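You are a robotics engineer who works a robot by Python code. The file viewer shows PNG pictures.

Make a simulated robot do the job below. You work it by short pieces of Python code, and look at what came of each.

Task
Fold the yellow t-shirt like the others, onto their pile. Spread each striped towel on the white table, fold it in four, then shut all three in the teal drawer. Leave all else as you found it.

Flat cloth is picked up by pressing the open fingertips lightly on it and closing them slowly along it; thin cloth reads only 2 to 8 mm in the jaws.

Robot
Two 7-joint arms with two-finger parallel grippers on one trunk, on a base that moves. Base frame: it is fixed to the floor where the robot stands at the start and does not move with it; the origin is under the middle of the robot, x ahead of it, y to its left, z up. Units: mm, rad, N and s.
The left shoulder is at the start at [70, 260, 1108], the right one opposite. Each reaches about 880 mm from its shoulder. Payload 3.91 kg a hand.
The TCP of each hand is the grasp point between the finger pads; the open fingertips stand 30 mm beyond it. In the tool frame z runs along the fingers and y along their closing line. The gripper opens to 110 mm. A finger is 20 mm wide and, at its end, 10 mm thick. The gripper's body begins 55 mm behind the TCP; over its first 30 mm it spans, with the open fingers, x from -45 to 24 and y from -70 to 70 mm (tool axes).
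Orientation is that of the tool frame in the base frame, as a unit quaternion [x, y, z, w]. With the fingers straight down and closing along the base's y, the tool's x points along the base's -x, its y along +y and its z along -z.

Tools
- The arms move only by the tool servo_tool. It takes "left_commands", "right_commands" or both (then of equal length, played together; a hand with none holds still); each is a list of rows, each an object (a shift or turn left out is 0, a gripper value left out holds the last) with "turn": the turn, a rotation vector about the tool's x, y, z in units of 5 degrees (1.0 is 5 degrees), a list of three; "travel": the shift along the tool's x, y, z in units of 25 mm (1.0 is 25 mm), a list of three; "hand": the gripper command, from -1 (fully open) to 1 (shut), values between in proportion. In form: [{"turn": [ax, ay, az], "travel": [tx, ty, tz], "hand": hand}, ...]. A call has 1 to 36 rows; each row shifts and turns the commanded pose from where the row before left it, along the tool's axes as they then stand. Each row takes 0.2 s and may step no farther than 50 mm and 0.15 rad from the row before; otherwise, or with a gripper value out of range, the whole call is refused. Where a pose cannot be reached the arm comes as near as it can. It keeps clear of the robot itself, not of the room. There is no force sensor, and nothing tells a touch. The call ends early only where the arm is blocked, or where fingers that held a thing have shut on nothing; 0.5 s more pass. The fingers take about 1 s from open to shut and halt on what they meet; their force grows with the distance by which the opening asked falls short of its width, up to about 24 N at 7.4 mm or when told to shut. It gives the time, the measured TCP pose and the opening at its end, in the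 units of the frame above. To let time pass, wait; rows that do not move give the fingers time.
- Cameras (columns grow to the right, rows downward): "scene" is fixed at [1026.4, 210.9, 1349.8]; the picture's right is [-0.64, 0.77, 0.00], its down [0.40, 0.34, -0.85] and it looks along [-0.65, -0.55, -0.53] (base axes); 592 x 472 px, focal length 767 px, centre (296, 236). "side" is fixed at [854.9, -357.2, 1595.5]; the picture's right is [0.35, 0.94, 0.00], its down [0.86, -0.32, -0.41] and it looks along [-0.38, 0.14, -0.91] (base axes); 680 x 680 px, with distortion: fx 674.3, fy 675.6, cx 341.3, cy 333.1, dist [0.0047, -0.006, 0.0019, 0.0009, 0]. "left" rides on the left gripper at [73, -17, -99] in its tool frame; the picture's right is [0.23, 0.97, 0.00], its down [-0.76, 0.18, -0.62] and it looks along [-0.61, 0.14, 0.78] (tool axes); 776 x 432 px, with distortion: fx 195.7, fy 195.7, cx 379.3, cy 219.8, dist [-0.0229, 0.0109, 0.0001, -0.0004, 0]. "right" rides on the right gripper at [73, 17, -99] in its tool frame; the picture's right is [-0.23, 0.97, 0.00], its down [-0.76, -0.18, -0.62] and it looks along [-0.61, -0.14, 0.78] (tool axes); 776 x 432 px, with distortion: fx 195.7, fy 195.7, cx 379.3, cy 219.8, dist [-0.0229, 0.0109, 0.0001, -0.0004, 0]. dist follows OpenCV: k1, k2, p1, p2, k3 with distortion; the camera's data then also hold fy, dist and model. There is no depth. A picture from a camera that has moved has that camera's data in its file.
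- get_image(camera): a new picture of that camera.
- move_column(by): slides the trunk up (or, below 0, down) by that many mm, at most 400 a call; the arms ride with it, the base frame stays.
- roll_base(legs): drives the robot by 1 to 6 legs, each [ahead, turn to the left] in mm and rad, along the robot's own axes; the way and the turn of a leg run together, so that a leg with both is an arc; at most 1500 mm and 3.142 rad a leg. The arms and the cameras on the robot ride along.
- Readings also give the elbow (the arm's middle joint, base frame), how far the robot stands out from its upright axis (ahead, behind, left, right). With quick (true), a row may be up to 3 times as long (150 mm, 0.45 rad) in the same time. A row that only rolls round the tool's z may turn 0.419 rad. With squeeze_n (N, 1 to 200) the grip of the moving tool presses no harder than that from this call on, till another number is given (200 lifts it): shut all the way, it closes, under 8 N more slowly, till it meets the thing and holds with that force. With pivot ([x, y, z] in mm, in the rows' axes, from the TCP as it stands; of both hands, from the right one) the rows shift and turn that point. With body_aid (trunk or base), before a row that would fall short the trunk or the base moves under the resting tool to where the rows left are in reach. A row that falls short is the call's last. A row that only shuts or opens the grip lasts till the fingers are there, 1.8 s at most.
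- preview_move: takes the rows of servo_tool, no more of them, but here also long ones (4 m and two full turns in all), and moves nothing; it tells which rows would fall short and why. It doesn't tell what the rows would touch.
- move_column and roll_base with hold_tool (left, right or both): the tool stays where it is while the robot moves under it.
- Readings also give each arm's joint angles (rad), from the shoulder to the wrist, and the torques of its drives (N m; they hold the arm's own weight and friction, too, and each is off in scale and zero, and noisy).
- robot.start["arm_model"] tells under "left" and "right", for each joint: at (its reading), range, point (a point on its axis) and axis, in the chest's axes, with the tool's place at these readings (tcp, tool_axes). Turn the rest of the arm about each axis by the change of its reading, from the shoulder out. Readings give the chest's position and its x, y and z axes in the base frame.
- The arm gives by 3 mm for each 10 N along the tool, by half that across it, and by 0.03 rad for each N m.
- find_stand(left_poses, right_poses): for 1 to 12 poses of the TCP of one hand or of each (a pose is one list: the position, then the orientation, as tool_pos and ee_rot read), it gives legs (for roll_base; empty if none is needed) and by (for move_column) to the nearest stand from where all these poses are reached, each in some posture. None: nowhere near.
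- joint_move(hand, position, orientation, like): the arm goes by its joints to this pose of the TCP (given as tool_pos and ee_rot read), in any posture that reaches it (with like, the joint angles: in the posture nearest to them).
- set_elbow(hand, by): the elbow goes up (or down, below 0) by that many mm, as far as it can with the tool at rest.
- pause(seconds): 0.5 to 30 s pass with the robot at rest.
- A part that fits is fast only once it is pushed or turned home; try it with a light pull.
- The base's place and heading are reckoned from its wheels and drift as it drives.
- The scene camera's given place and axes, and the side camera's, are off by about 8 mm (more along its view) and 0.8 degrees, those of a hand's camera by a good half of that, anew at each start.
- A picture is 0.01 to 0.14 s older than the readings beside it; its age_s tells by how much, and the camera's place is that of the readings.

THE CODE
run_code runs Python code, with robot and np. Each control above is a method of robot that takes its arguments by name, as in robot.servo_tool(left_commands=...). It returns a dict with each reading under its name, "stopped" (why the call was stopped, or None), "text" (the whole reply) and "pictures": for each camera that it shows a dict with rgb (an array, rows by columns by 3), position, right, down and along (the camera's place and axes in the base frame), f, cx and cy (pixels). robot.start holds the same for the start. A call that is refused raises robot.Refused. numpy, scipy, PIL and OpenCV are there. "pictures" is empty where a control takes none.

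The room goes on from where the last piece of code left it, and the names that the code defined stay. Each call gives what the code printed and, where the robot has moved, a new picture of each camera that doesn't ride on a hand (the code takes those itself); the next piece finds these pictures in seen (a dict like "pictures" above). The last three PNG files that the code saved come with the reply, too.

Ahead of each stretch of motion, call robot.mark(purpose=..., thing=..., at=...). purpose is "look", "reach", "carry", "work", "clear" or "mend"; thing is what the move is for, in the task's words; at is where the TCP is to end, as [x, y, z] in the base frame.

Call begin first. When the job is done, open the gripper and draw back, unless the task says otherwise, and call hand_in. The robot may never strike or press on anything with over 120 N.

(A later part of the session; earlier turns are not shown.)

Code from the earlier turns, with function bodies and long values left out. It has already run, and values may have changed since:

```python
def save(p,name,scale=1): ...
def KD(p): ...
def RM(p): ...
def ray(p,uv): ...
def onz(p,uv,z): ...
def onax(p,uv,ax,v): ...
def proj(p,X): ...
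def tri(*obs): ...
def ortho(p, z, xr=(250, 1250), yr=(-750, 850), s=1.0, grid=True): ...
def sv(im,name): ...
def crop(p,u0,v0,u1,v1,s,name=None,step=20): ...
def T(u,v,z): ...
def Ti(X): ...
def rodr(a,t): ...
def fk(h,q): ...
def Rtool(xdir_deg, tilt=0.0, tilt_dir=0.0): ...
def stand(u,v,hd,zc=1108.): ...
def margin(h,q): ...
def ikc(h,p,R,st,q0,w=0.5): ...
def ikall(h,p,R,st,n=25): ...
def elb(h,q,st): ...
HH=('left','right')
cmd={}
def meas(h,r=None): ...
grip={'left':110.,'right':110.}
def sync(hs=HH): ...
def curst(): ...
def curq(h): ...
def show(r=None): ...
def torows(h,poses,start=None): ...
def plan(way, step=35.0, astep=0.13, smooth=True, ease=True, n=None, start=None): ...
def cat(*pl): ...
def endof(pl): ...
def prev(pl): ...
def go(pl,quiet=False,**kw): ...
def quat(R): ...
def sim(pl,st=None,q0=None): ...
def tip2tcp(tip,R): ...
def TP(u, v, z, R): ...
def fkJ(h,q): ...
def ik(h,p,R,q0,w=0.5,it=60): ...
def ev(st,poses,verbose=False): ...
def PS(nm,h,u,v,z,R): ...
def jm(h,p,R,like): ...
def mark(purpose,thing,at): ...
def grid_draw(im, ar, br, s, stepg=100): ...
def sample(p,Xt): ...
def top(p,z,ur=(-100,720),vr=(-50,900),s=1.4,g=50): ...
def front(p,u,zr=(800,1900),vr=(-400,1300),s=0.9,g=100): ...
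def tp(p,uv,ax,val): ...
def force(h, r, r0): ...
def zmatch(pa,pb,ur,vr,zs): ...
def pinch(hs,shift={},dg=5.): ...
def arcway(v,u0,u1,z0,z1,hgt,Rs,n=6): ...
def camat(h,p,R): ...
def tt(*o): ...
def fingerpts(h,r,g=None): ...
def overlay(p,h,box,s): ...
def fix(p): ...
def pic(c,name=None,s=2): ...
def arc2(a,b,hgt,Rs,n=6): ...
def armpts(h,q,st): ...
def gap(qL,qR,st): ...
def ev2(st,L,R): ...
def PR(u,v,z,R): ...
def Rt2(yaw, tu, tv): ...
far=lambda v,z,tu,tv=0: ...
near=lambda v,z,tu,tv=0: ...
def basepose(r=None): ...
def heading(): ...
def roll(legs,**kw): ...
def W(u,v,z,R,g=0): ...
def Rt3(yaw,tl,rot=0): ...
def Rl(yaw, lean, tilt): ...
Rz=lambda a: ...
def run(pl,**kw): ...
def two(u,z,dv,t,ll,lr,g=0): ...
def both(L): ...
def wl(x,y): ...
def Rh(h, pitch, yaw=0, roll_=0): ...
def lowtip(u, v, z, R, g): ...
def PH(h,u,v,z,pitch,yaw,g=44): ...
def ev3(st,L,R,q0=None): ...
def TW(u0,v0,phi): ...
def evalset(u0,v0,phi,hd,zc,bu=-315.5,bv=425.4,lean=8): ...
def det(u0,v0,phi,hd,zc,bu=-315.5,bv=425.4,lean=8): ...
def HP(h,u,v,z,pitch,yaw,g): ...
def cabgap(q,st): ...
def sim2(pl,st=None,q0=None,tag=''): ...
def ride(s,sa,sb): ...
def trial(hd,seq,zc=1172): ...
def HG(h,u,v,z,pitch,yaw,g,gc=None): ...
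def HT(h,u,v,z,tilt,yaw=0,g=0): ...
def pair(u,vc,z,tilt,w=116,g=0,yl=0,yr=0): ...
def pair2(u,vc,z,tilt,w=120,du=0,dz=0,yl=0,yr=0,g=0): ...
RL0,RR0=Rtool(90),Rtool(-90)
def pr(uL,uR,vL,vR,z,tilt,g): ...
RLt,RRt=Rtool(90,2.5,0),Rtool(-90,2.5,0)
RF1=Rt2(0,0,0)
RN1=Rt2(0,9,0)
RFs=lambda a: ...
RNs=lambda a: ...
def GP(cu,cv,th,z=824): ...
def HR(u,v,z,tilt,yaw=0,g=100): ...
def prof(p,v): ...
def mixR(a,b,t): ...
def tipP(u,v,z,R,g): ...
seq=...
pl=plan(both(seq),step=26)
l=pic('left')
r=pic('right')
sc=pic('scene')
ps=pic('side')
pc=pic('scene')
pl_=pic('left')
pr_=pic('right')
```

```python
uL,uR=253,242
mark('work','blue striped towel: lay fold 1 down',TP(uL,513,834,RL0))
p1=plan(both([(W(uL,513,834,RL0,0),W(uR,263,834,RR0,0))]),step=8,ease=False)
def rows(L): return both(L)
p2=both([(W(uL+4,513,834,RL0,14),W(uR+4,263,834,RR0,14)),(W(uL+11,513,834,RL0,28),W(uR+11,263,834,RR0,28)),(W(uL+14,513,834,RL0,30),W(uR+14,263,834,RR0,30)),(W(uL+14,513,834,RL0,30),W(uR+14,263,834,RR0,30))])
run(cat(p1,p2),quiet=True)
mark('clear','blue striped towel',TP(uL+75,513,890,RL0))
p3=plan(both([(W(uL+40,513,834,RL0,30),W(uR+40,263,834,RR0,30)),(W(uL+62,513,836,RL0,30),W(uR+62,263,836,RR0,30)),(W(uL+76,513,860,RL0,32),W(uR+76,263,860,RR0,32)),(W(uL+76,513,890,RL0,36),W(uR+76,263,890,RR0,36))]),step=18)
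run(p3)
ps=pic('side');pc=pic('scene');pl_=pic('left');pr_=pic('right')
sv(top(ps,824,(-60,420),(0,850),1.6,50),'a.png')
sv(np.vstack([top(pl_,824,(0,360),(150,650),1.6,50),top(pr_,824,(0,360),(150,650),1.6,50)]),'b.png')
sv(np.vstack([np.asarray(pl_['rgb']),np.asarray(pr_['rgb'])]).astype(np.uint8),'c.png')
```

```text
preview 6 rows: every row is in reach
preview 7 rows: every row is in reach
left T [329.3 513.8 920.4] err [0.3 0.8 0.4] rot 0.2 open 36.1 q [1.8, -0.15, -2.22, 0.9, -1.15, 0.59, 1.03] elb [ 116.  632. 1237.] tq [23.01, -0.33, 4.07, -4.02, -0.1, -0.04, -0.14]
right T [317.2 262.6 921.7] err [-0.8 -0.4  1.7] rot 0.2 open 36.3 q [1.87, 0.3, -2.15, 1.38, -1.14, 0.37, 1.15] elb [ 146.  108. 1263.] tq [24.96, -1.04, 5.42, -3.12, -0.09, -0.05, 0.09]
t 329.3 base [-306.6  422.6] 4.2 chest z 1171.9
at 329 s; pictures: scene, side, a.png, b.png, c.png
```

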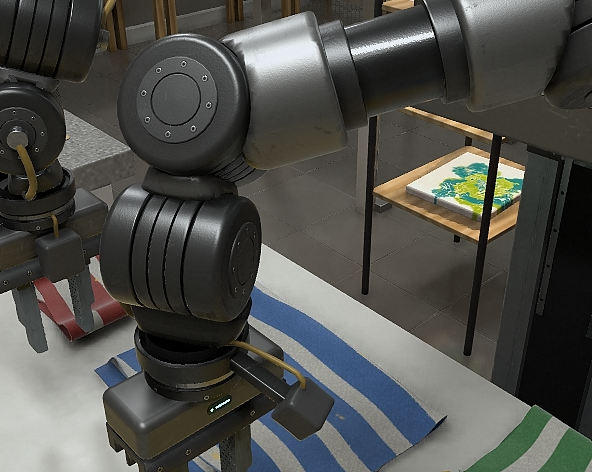

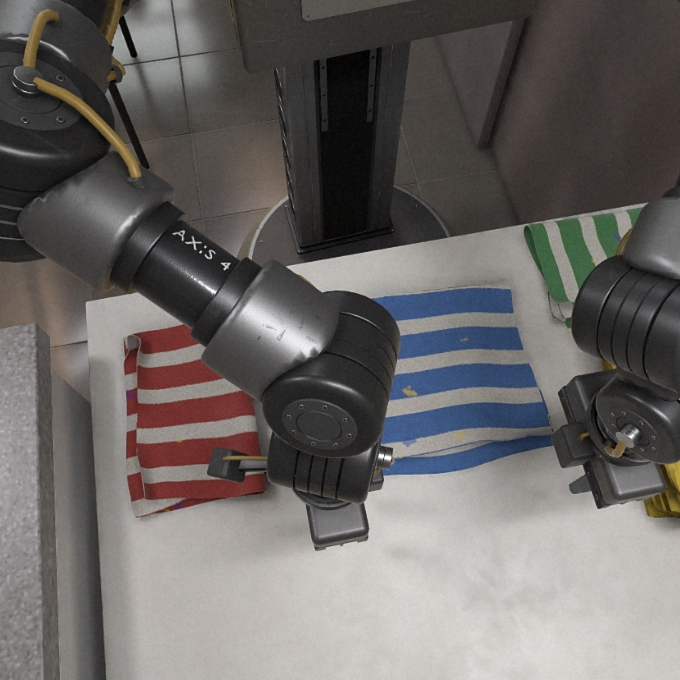

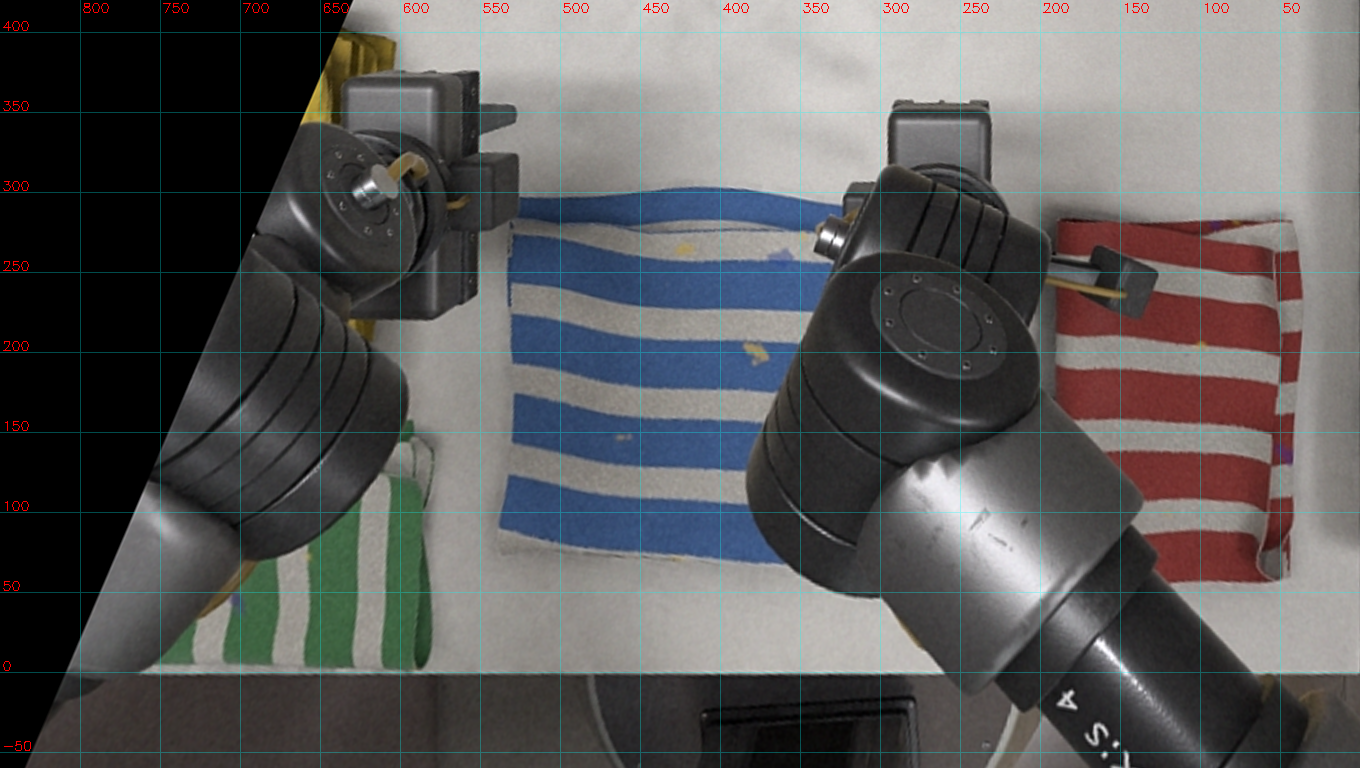

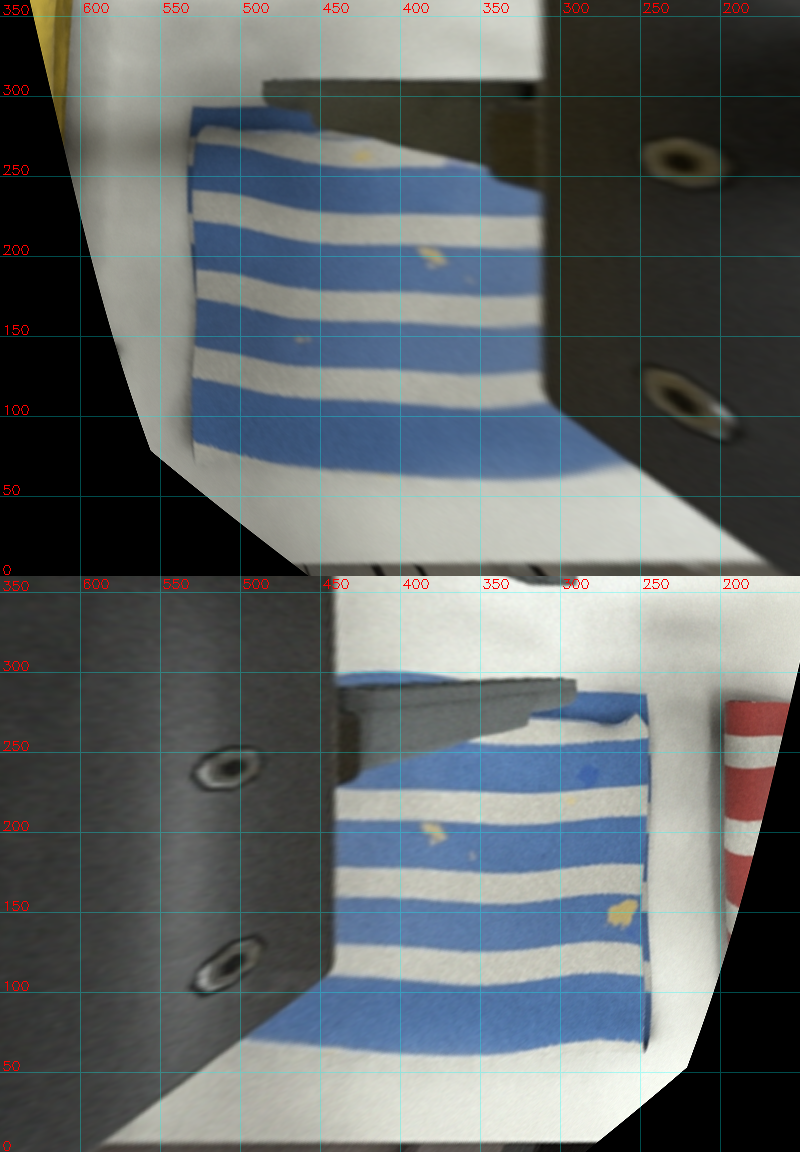

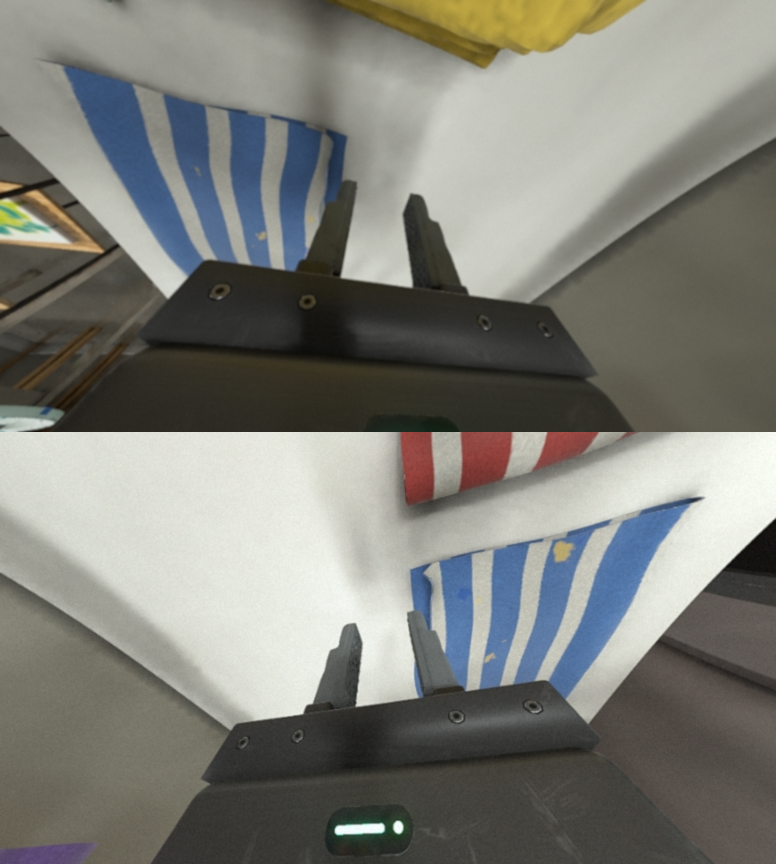

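```python
sv(top(ps,823,(30,330),(330,600),4,25),'a.png')
sv(top(pl_,823,(30,330),(380,600),4,25),'b.png')
crop(pr_,380,60,720,260,3.5,'c.png')
```

```text
at 329 s; pictures: a.png, b.png, c.png
```

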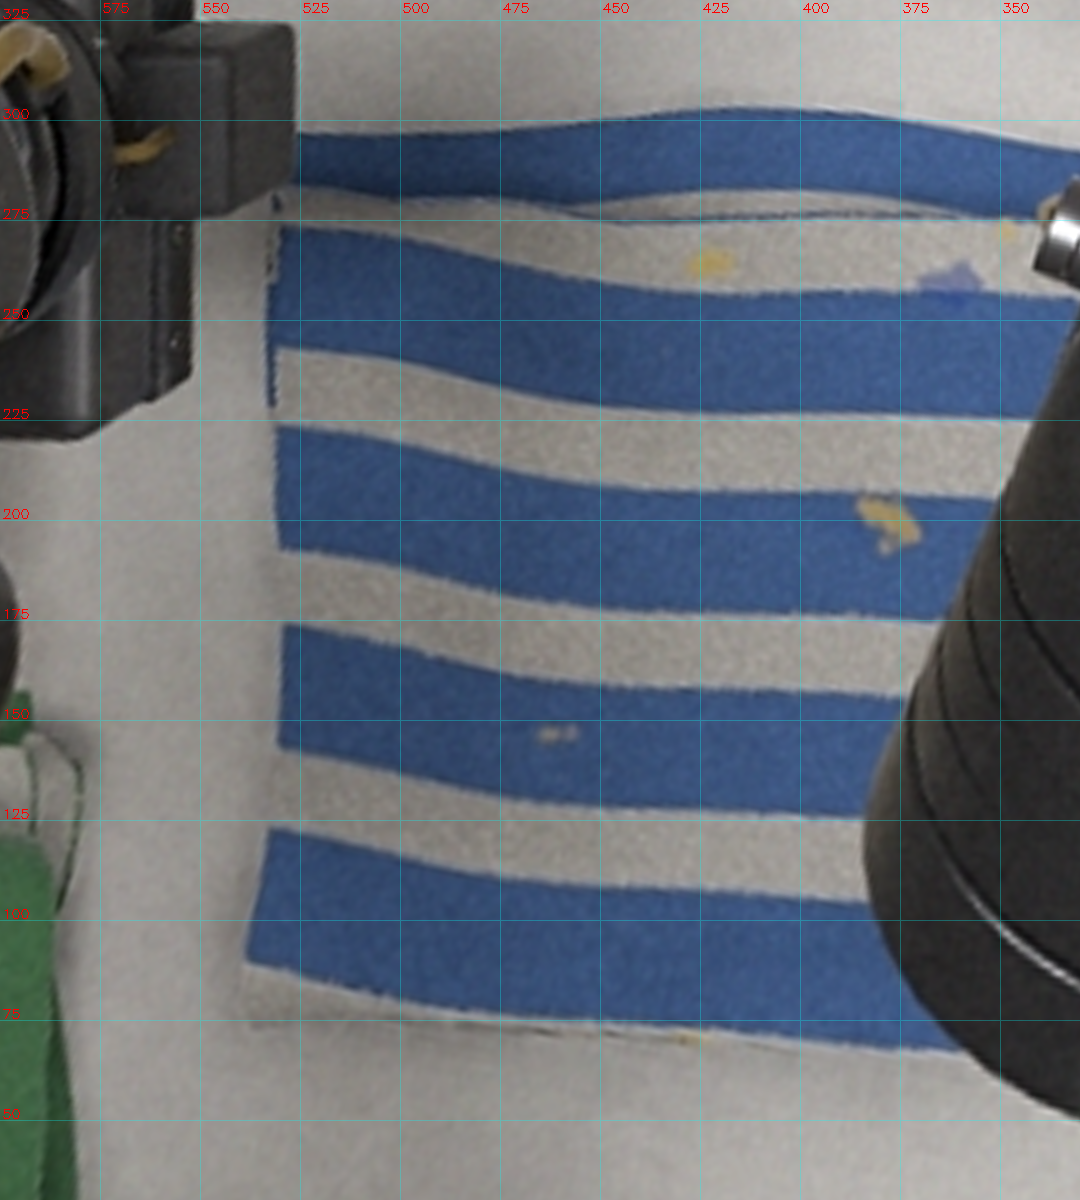

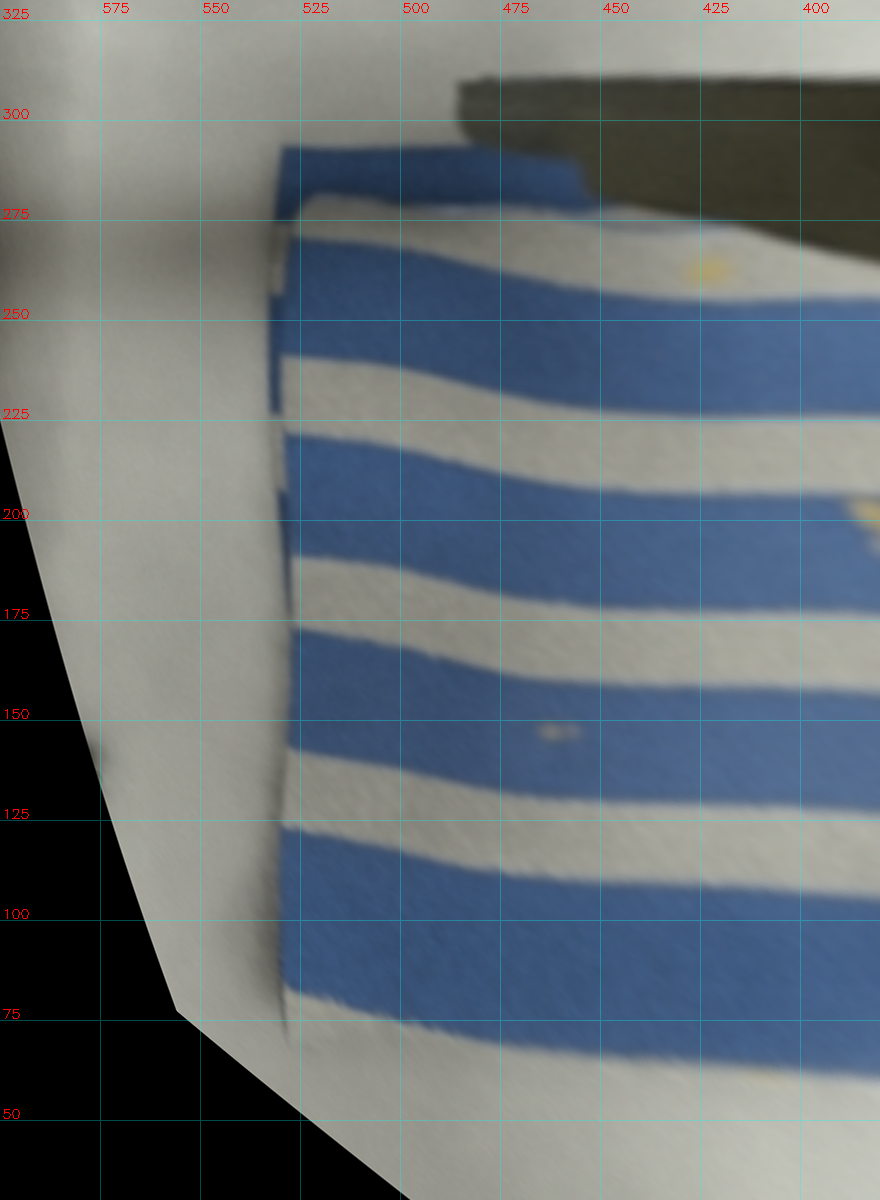

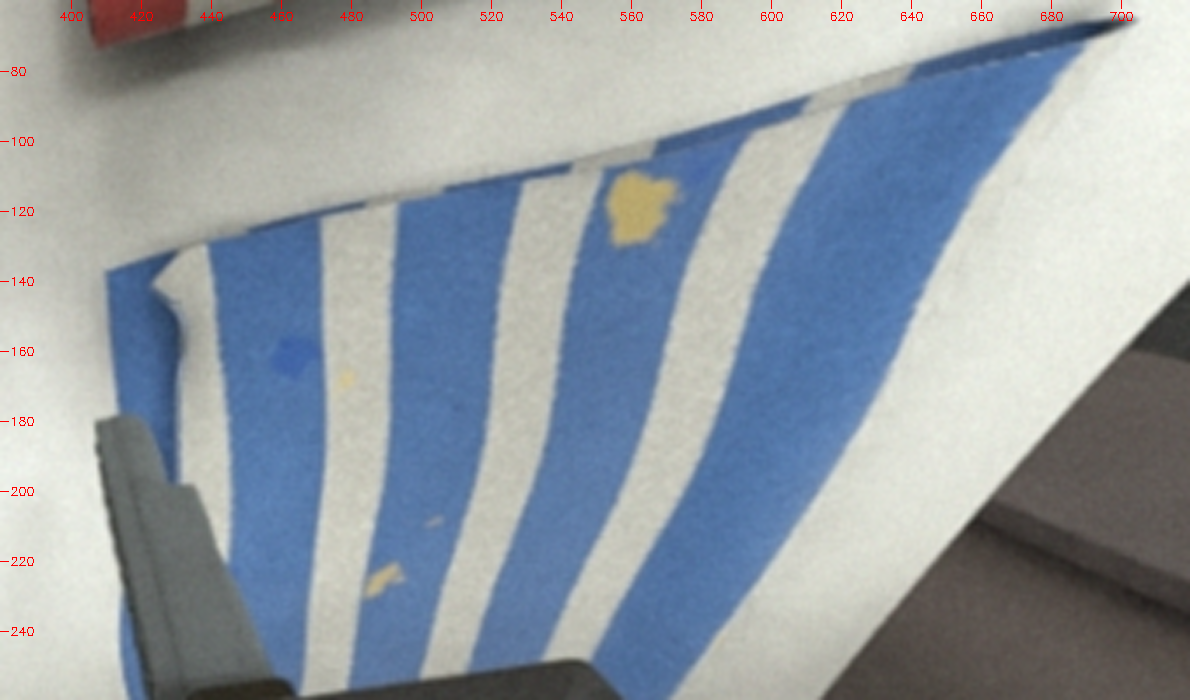

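```python
RF=Rt2(0,0,-2.5);RN=Rt2(0,9,-2.5)
uF,uN=260,100;vE=531;vc=vE-19
def PP(v,z,g,RFx=None,RNx=None,dv=0): return (W(uF,v,z,RF if RFx is None else RFx,g),W(uN,v+dv,z,RN if RNx is None else RNx,g))
reach=plan(both([(W(295,513,885,mixR(RL0,RF,0.5),42),W(170,340,895,mixR(RR0,RN,0.5),42)),(W(uF+5,vc,865,mixR(RL0,RF,0.92),46),W(uN+5,vc-30,872,mixR(RR0,RN,0.92),46)),PP(vc,848,46)]))
q=sim2(reach,tag='reach');print(len(reach['left']))
pr2=plan(both([PP(vc,820,46),PP(vc-20,820,0),PP(vc-27,850,0,RF1,RN1),PP(vc-58,898,0,RF1,RN1),PP(vc-100,925,0,RF1,RN1)]),start=endof(reach))
q2=sim2(pr2,q0=q,tag='lift')
F=379
lay=plan(both([PP(F,925,0,RF1,RN1),PP(F-29,901,0,RF1,RN1),PP(F-66,867,0,RF1,RN1),PP(F-89,844,0,RF1,RN1),PP(F-104,836,0,RF1,RN1),PP(F-160,836,30,RF1,RN1),PP(F-165,880,30,RF1,RN1)]),start=endof(pr2))
for hd in (4.2,-6,-11,-15,-20):
    st=stand(-306.6,422.6,hd,1172)
    sim2(lay,st,q2,tag='hd%d'%hd)
```

```text
reach cab 191 gap 34 | l e0 m0.27(j2) [1.81, 0.02, -2.16, 1.39, -0.98, 0.35, -0.24] elb[119, 694, 1244] | r e0 m0.11(j2) [1.84, -0.29, -1.98, 1.78, -1.17, 0.04, 0.56] elb[117, 328, 1253]
14
lift cab 192 gap 34 | l e0 m0.15(j2) [1.92, -0.25, -2.11, 1.14, -1.12, 0.56, -0.21] elb[97, 591, 1279] | r e0 m0.10(j2) [2.07, -0.0, -1.97, 2.17, -1.07, 0.07, 0.63] elb[118, 221, 1342]
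hd4 cab 195 gap 26 | l e150 m0.02(j2) [1.64, -0.38, -1.76, 0.93, -1.45, 0.32, -0.35] elb[95, 544, 1189] | r e0 m0.03(j4) [1.99, 0.54, -2.18, 2.48, -1.1, -0.22, 0.32] elb[110, 20, 1292]
hd-6 cab 208 gap 22 | l e91 m0.02(j2) [1.79, -0.38, -2.17, 0.96, -1.15, 0.65, -0.08] elb[108, 475, 1231] | r e0 m0.21(j4) [1.97, 0.35, -2.13, 2.3, -1.05, -0.14, 0.17] elb[65, 15, 1297]
hd-11 cab 217 gap 21 | l e46 m0.02(j2) [1.81, -0.38, -2.28, 0.91, -1.05, 0.71, 0.0] elb[112, 441, 1234] | r e0 m0.23(j2) [1.96, 0.26, -2.11, 2.21, -1.02, -0.1, 0.1] elb[43, 16, 1299]
hd-15 cab 226 gap 29 | l e0 m0.04(j2) [1.78, -0.36, -2.23, 0.8, -1.13, 0.64, -0.06] elb[117, 415, 1223] | r e0 m0.17(j2) [1.94, 0.2, -2.08, 2.14, -1.03, -0.07, 0.04] elb[25, 15, 1295]
hd-20 cab 239 gap 34 | l e0 m0.21(j2) [1.8, -0.19, -2.16, 1.02, -1.12, 0.52, 0.04] elb[153, 428, 1239] | r e0 m0.10(j2) [1.91, 0.12, -2.03, 2.05, -1.04, -0.04, -0.04] elb[4, 15, 1287]
at 329 s; pictures: none, as the robot has not moved
```

```python
mark('reach','blue striped towel: left edge for fold 2',TP(uF,vc,820,RF))
run(reach)
ps=pic('side');pc=pic('scene');pl_=pic('left');pr_=pic('right')
sv(np.hstack([top(pl_,822,(40,340),(440,600),3.5,20),top(pr_,822,(40,340),(440,600),3.5,20)]),'b.png')
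sv(np.vstack([np.asarray(pl_['rgb']),np.asarray(pr_['rgb'])]).astype(np.uint8),'c.png')
```

```text
preview 14 rows: every row is in reach
left T [259.9 513.6 878. ] err [-0.1  0.3  0. ] rot 0.3 open 45.1 q [1.83, 0.01, -2.2, 1.4, -0.94, 0.37, -0.22] elb [ 118.  689. 1250.] tq [21.28, -0.85, 6.58, -2.72, 0.04, -0.24, -0.02]
right T [ 94.6 512.2 880. ] err [-0.8 -1.1  0.8] rot 0.2 open 46.5 q [1.89, -0.32, -2.04, 1.8, -1.08, 0.07, 0.58] elb [ 109.  335. 1270.] tq [18.18, 3.64, 5.65, -1.06, -0.22, -0.4, 0.2]
t 332.6 base [-306.6  422.6] 4.2 chest z 1172.5
at 333 s; pictures: scene, side, b.png, c.png
```

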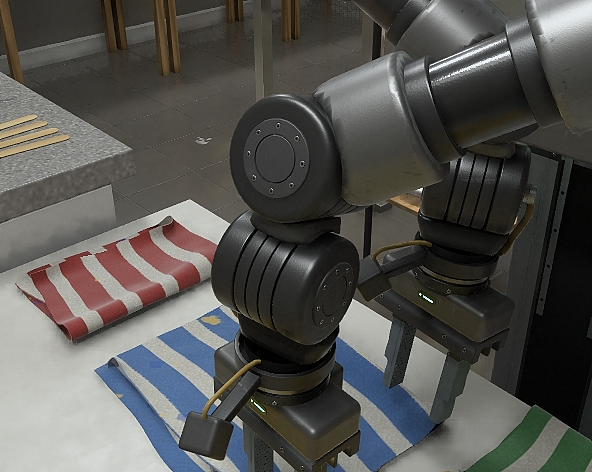

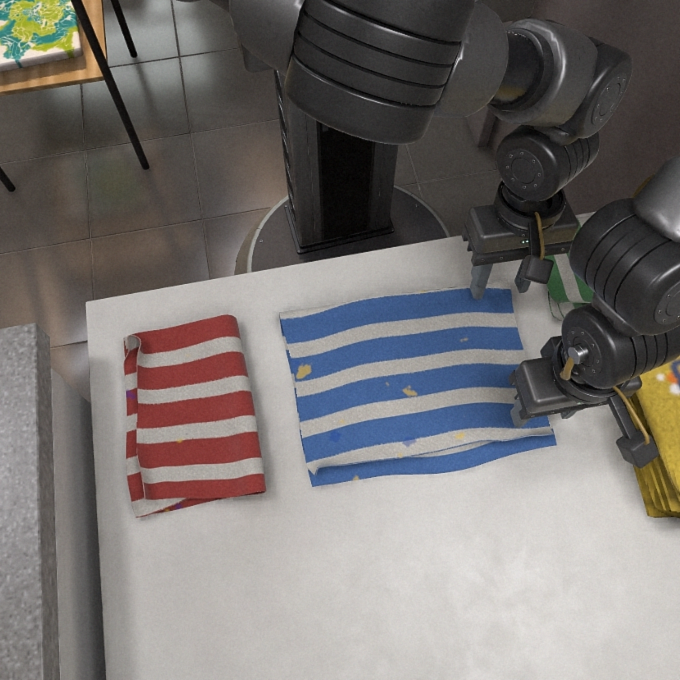

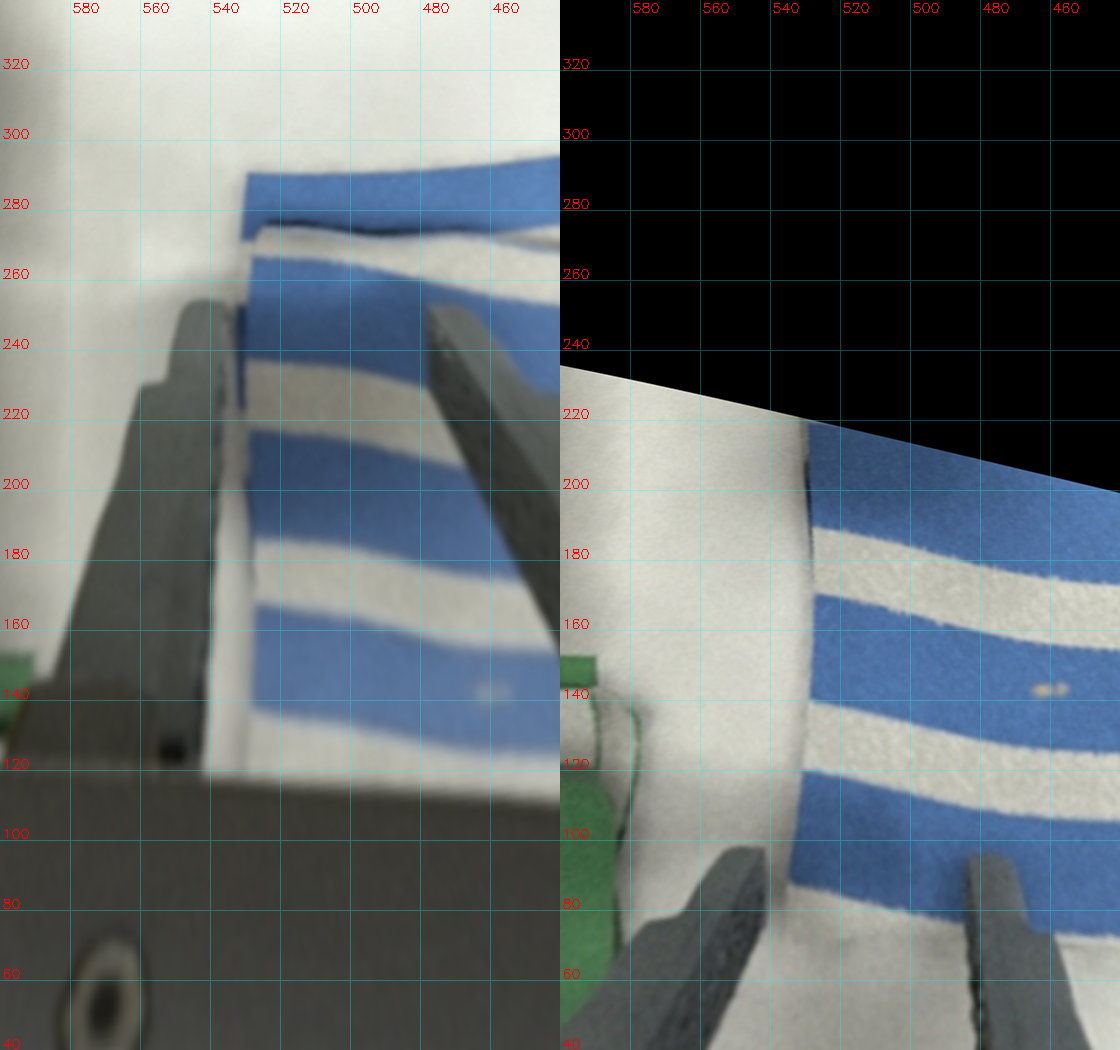

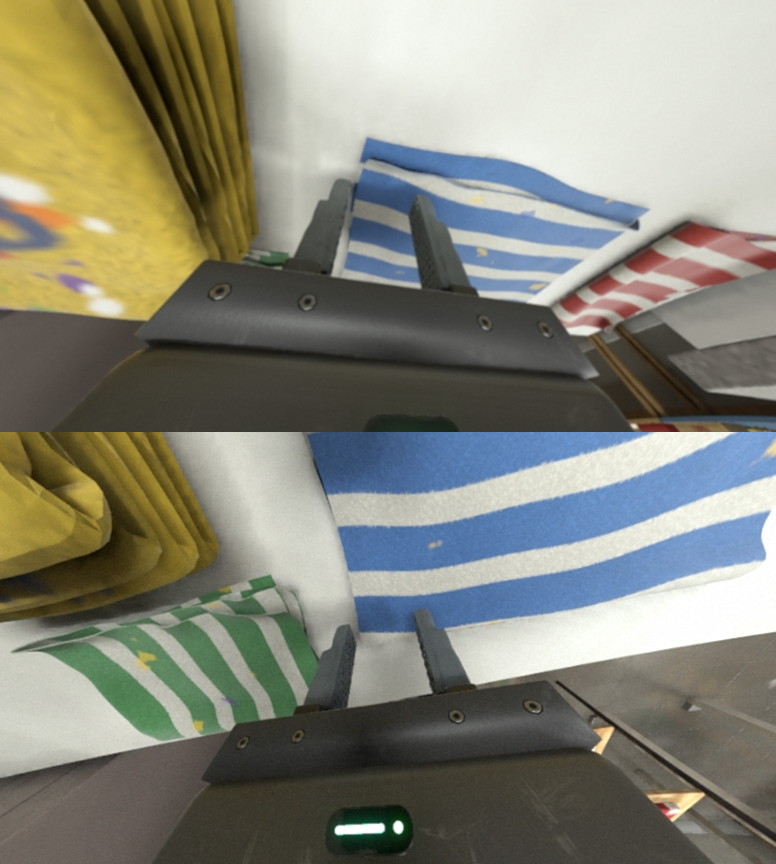

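```python
dn=plan(both([(W(uF,vc,819.5,RF,46),W(uN+1,vc+1.5,819,RN,46))]),step=12)
go(dn)
```

```text
left T [260.2 513.8 851.2] err [0.2 0.5 1.7] rot 0.2 open 45.1 q [1.77, -0.0, -2.22, 1.36, -0.92, 0.33, -0.22] elb [ 121.  687. 1230.] tq [20.07, -0.71, 6.4, -1.87, 0.08, -0.13, -0.19]
right T [ 95.9 514.  852.4] err [-0.4 -0.8  2.2] rot 0.3 open 46.5 q [1.8, -0.32, -2.05, 1.75, -1.12, 0.01, 0.55] elb [ 117.  336. 1238.] tq [16.97, 1.94, 4.8, -0.76, 0.13, -0.21, 0.17]
t 333.8 base [-306.6  422.6] 4.2 chest z 1173.3
at 334 s; pictures: scene, side
```

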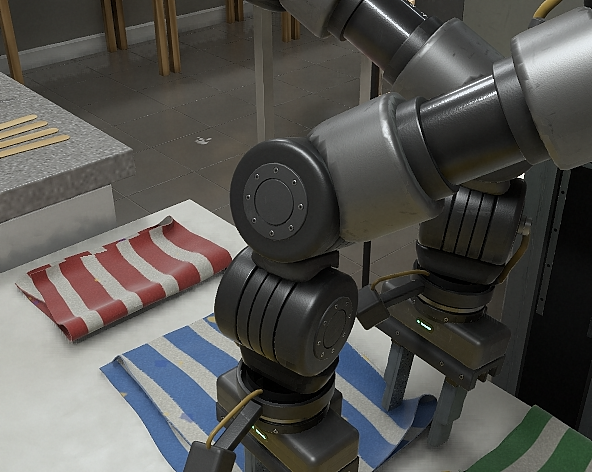

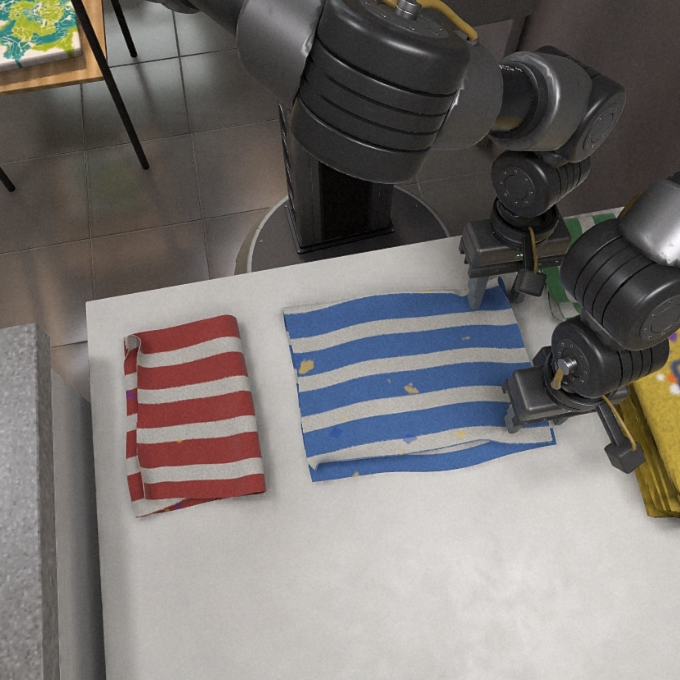

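```python
pl_=pic('left');pr_=pic('right')
sv(np.vstack([crop(pl_,280,110,500,270,4),crop(pr_,280,110,500,270,4)]),'c.png')
crop(seen['scene'],330,330,500,472,5,'b.png')
```

```text
at 334 s; pictures: c.png, b.png
```

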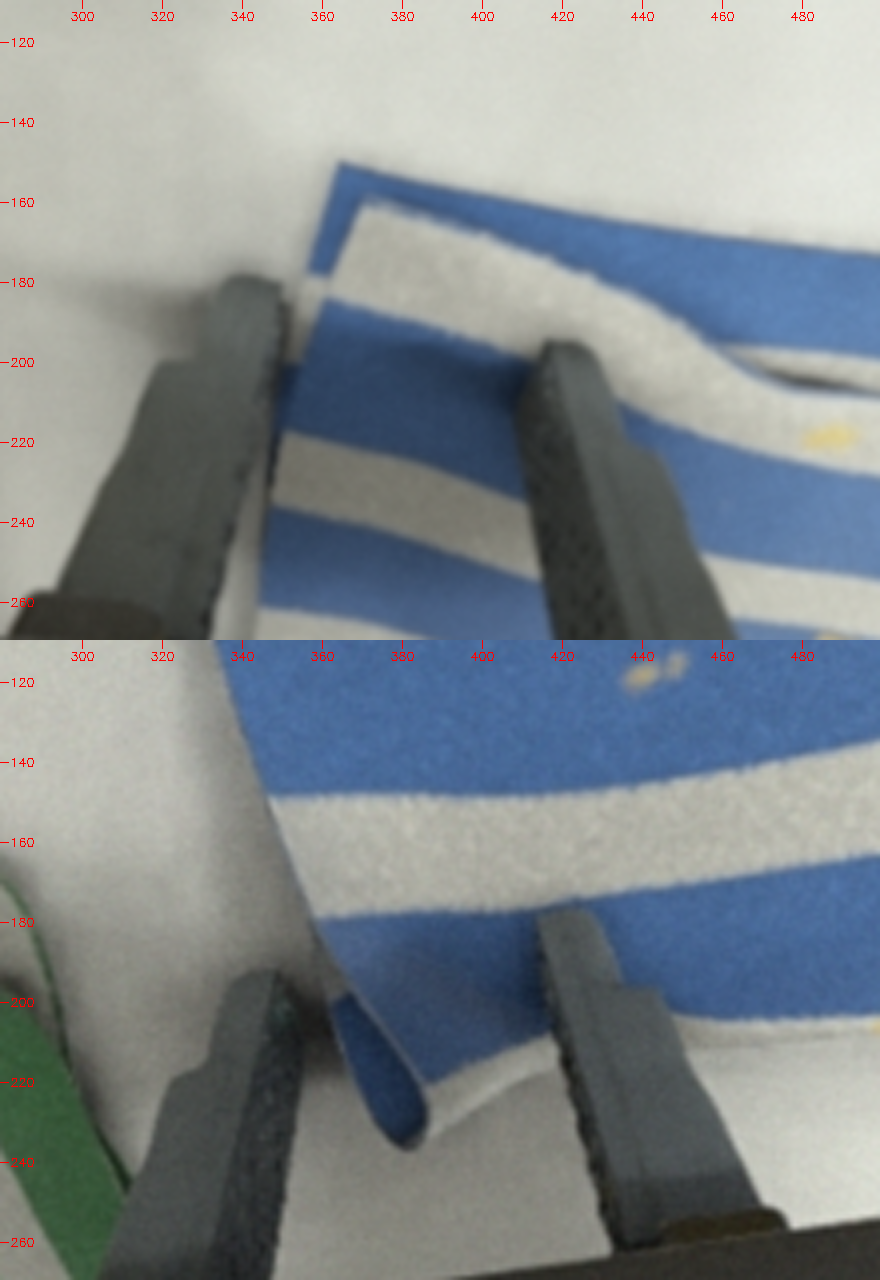

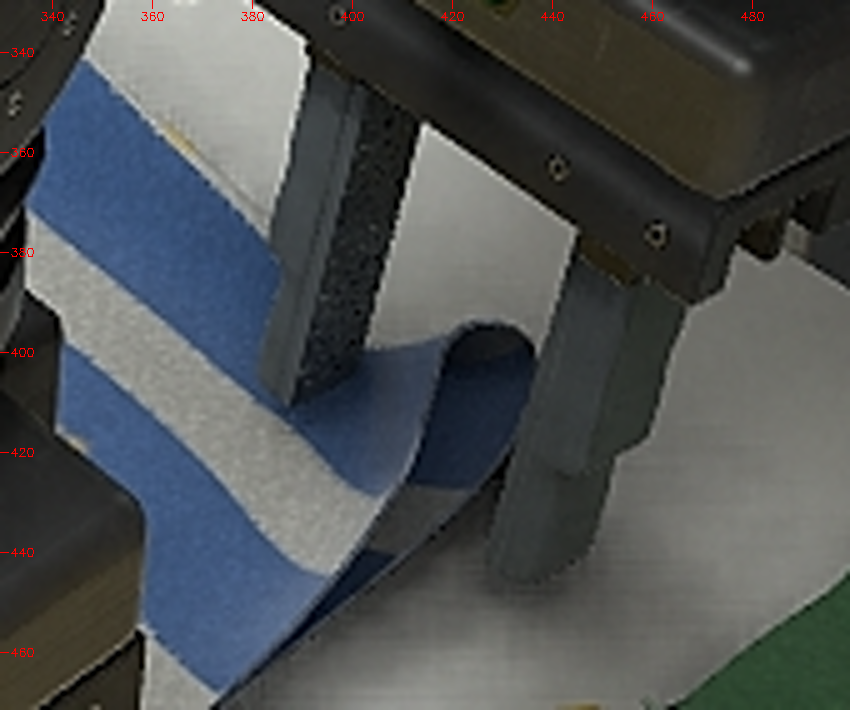

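```python
pl=pinch(HH,{'left':(0,-22,-2),'right':(0,-22,-2)},dg=4.5)
go(pl)
vg=vc-20
mark('work','blue striped towel: fold 2',TP(uF,vg-7,850,RF1))
go(plan(both([PP(vg-7,850,0,RF1,RN1)]),step=12))
pl_=pic('left');pr_=pic('right')
sv(np.vstack([crop(pl_,280,110,500,270,4),crop(pr_,280,110,500,270,4)]),'c.png')
crop(pic('scene'),280,280,500,472,4,'b.png')
```

```text
left T [258.9 494.9 851.7] err [-1.1  1.4  4. ] rot 0.3 open 7.6 q [1.76, -0.04, -2.21, 1.34, -0.93, 0.34, -0.21] elb [ 122.  672. 1228.] tq [17.84, -2.23, 5.01, -1.59, 0.58, -0.48, -0.05]
right T [ 95.9 495.7 852.7] err [-0.4  0.7  4.3] rot 0.6 open 4.6 q [1.78, -0.26, -2.03, 1.81, -1.15, -0.04, 0.56] elb [ 126.  317. 1233.] tq [13.84, 0.94, 3.37, 0.62, -0.05, 0.61, 0.05]
t 336.2 base [-306.6  422.6] 4.2 chest z 1173.2
left T [259.6 485.9 880.1] err [-0.4  0.9  0.1] rot 0.2 open 5.5 q [1.82, -0.09, -2.2, 1.32, -0.99, 0.39, -0.2] elb [ 117.  655. 1248.] tq [21.73, -0.18, 5.97, -2.76, 0.08, -0.35, -0.16]
right T [ 94.7 484.3 881.6] err [-0.6 -0.7  0.4] rot 0.1 open 3.9 q [1.83, -0.2, -1.97, 1.91, -1.15, -0.04, 0.58] elb [ 132.  294. 1255.] tq [18.61, 1.54, 6.29, -0.56, -0.17, -0.26, 0.15]
t 337.7 base [-306.6  422.6] 4.2 chest z 1173.2
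at 338 s; pictures: scene, side, c.png, b.png
```

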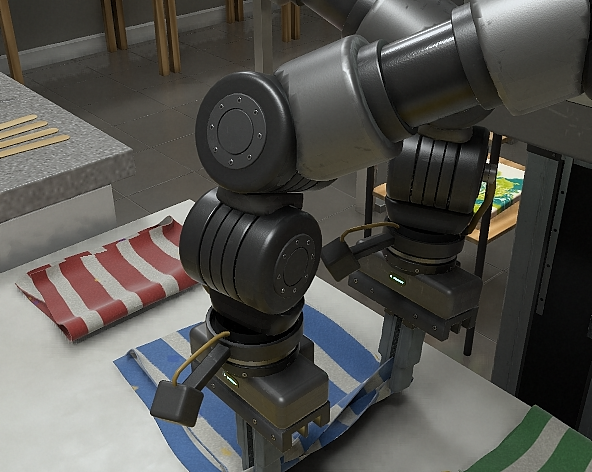

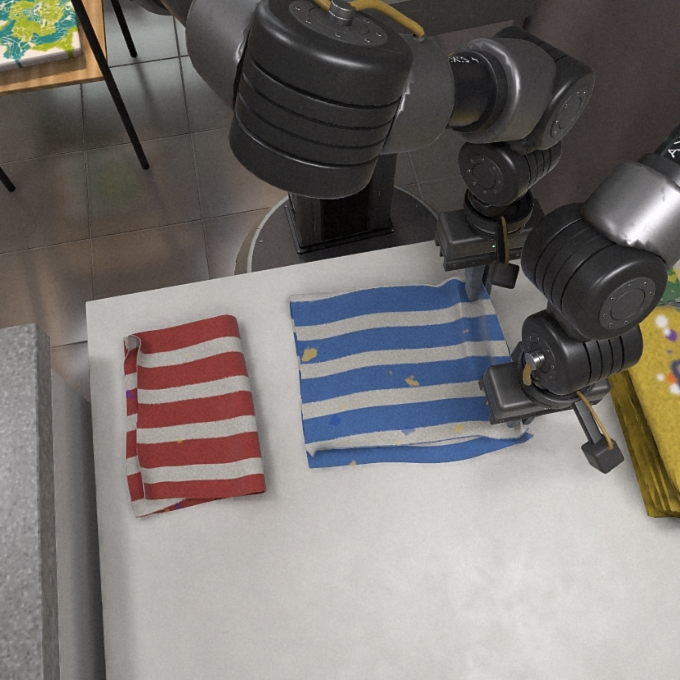

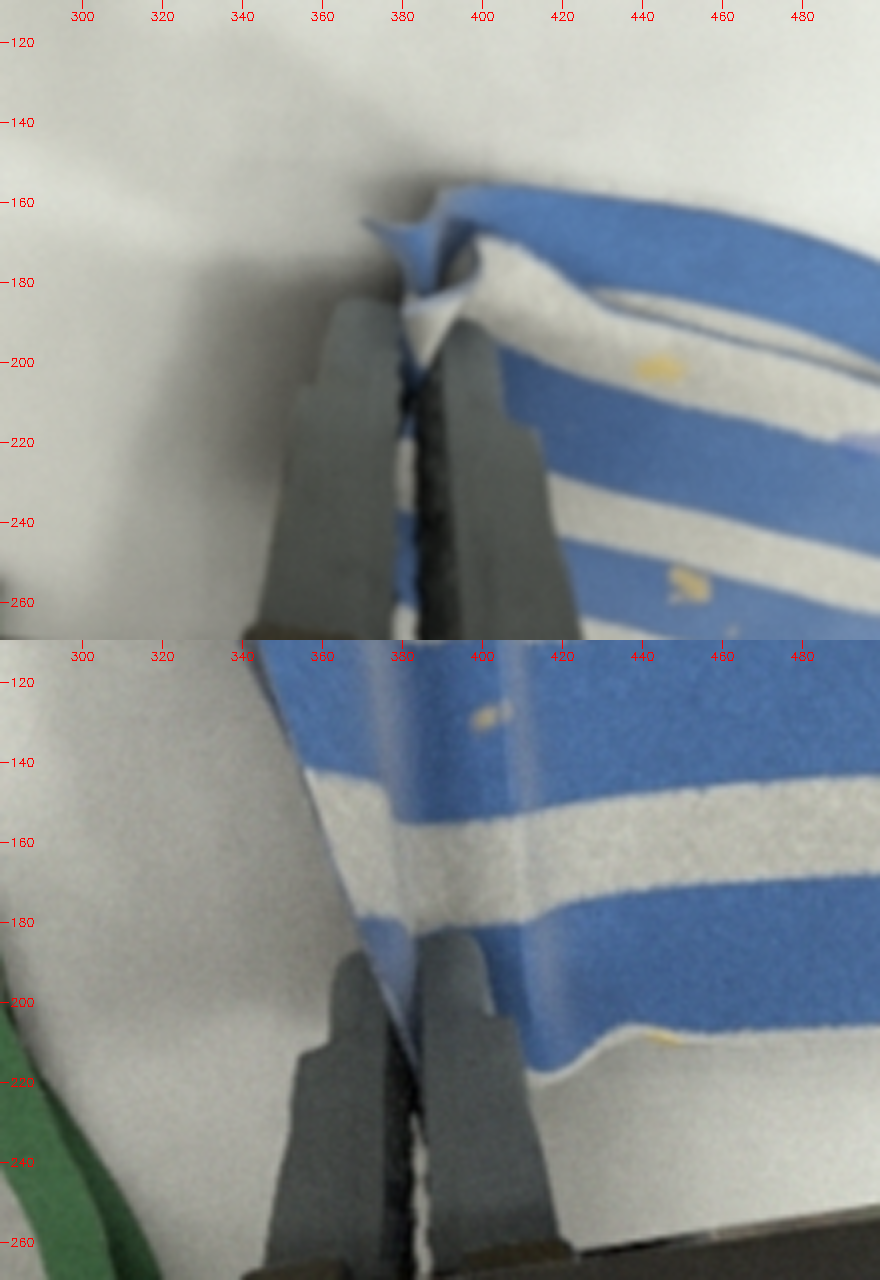

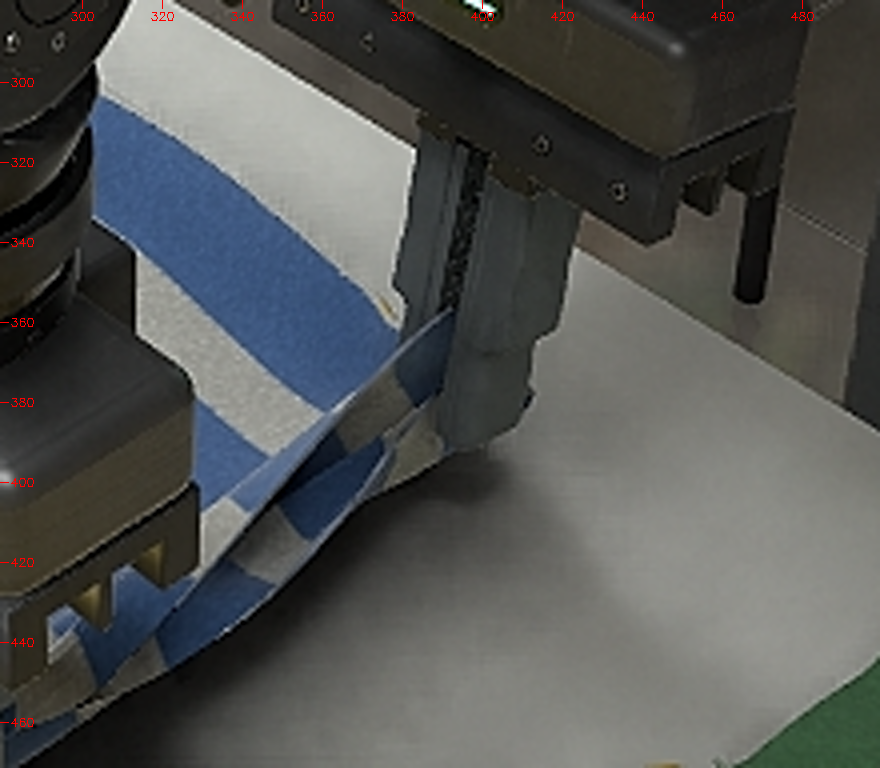

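```python
ps=pic('side')
sv(top(ps,823,(0,330),(150,600),2.8,25),'a.png')
sv(np.hstack([top(pl_,822,(0,330),(180,540),2,25),top(pr_,822,(0,330),(180,540),2,25)]),'b.png')
```

```text
at 338 s; pictures: a.png, b.png
```

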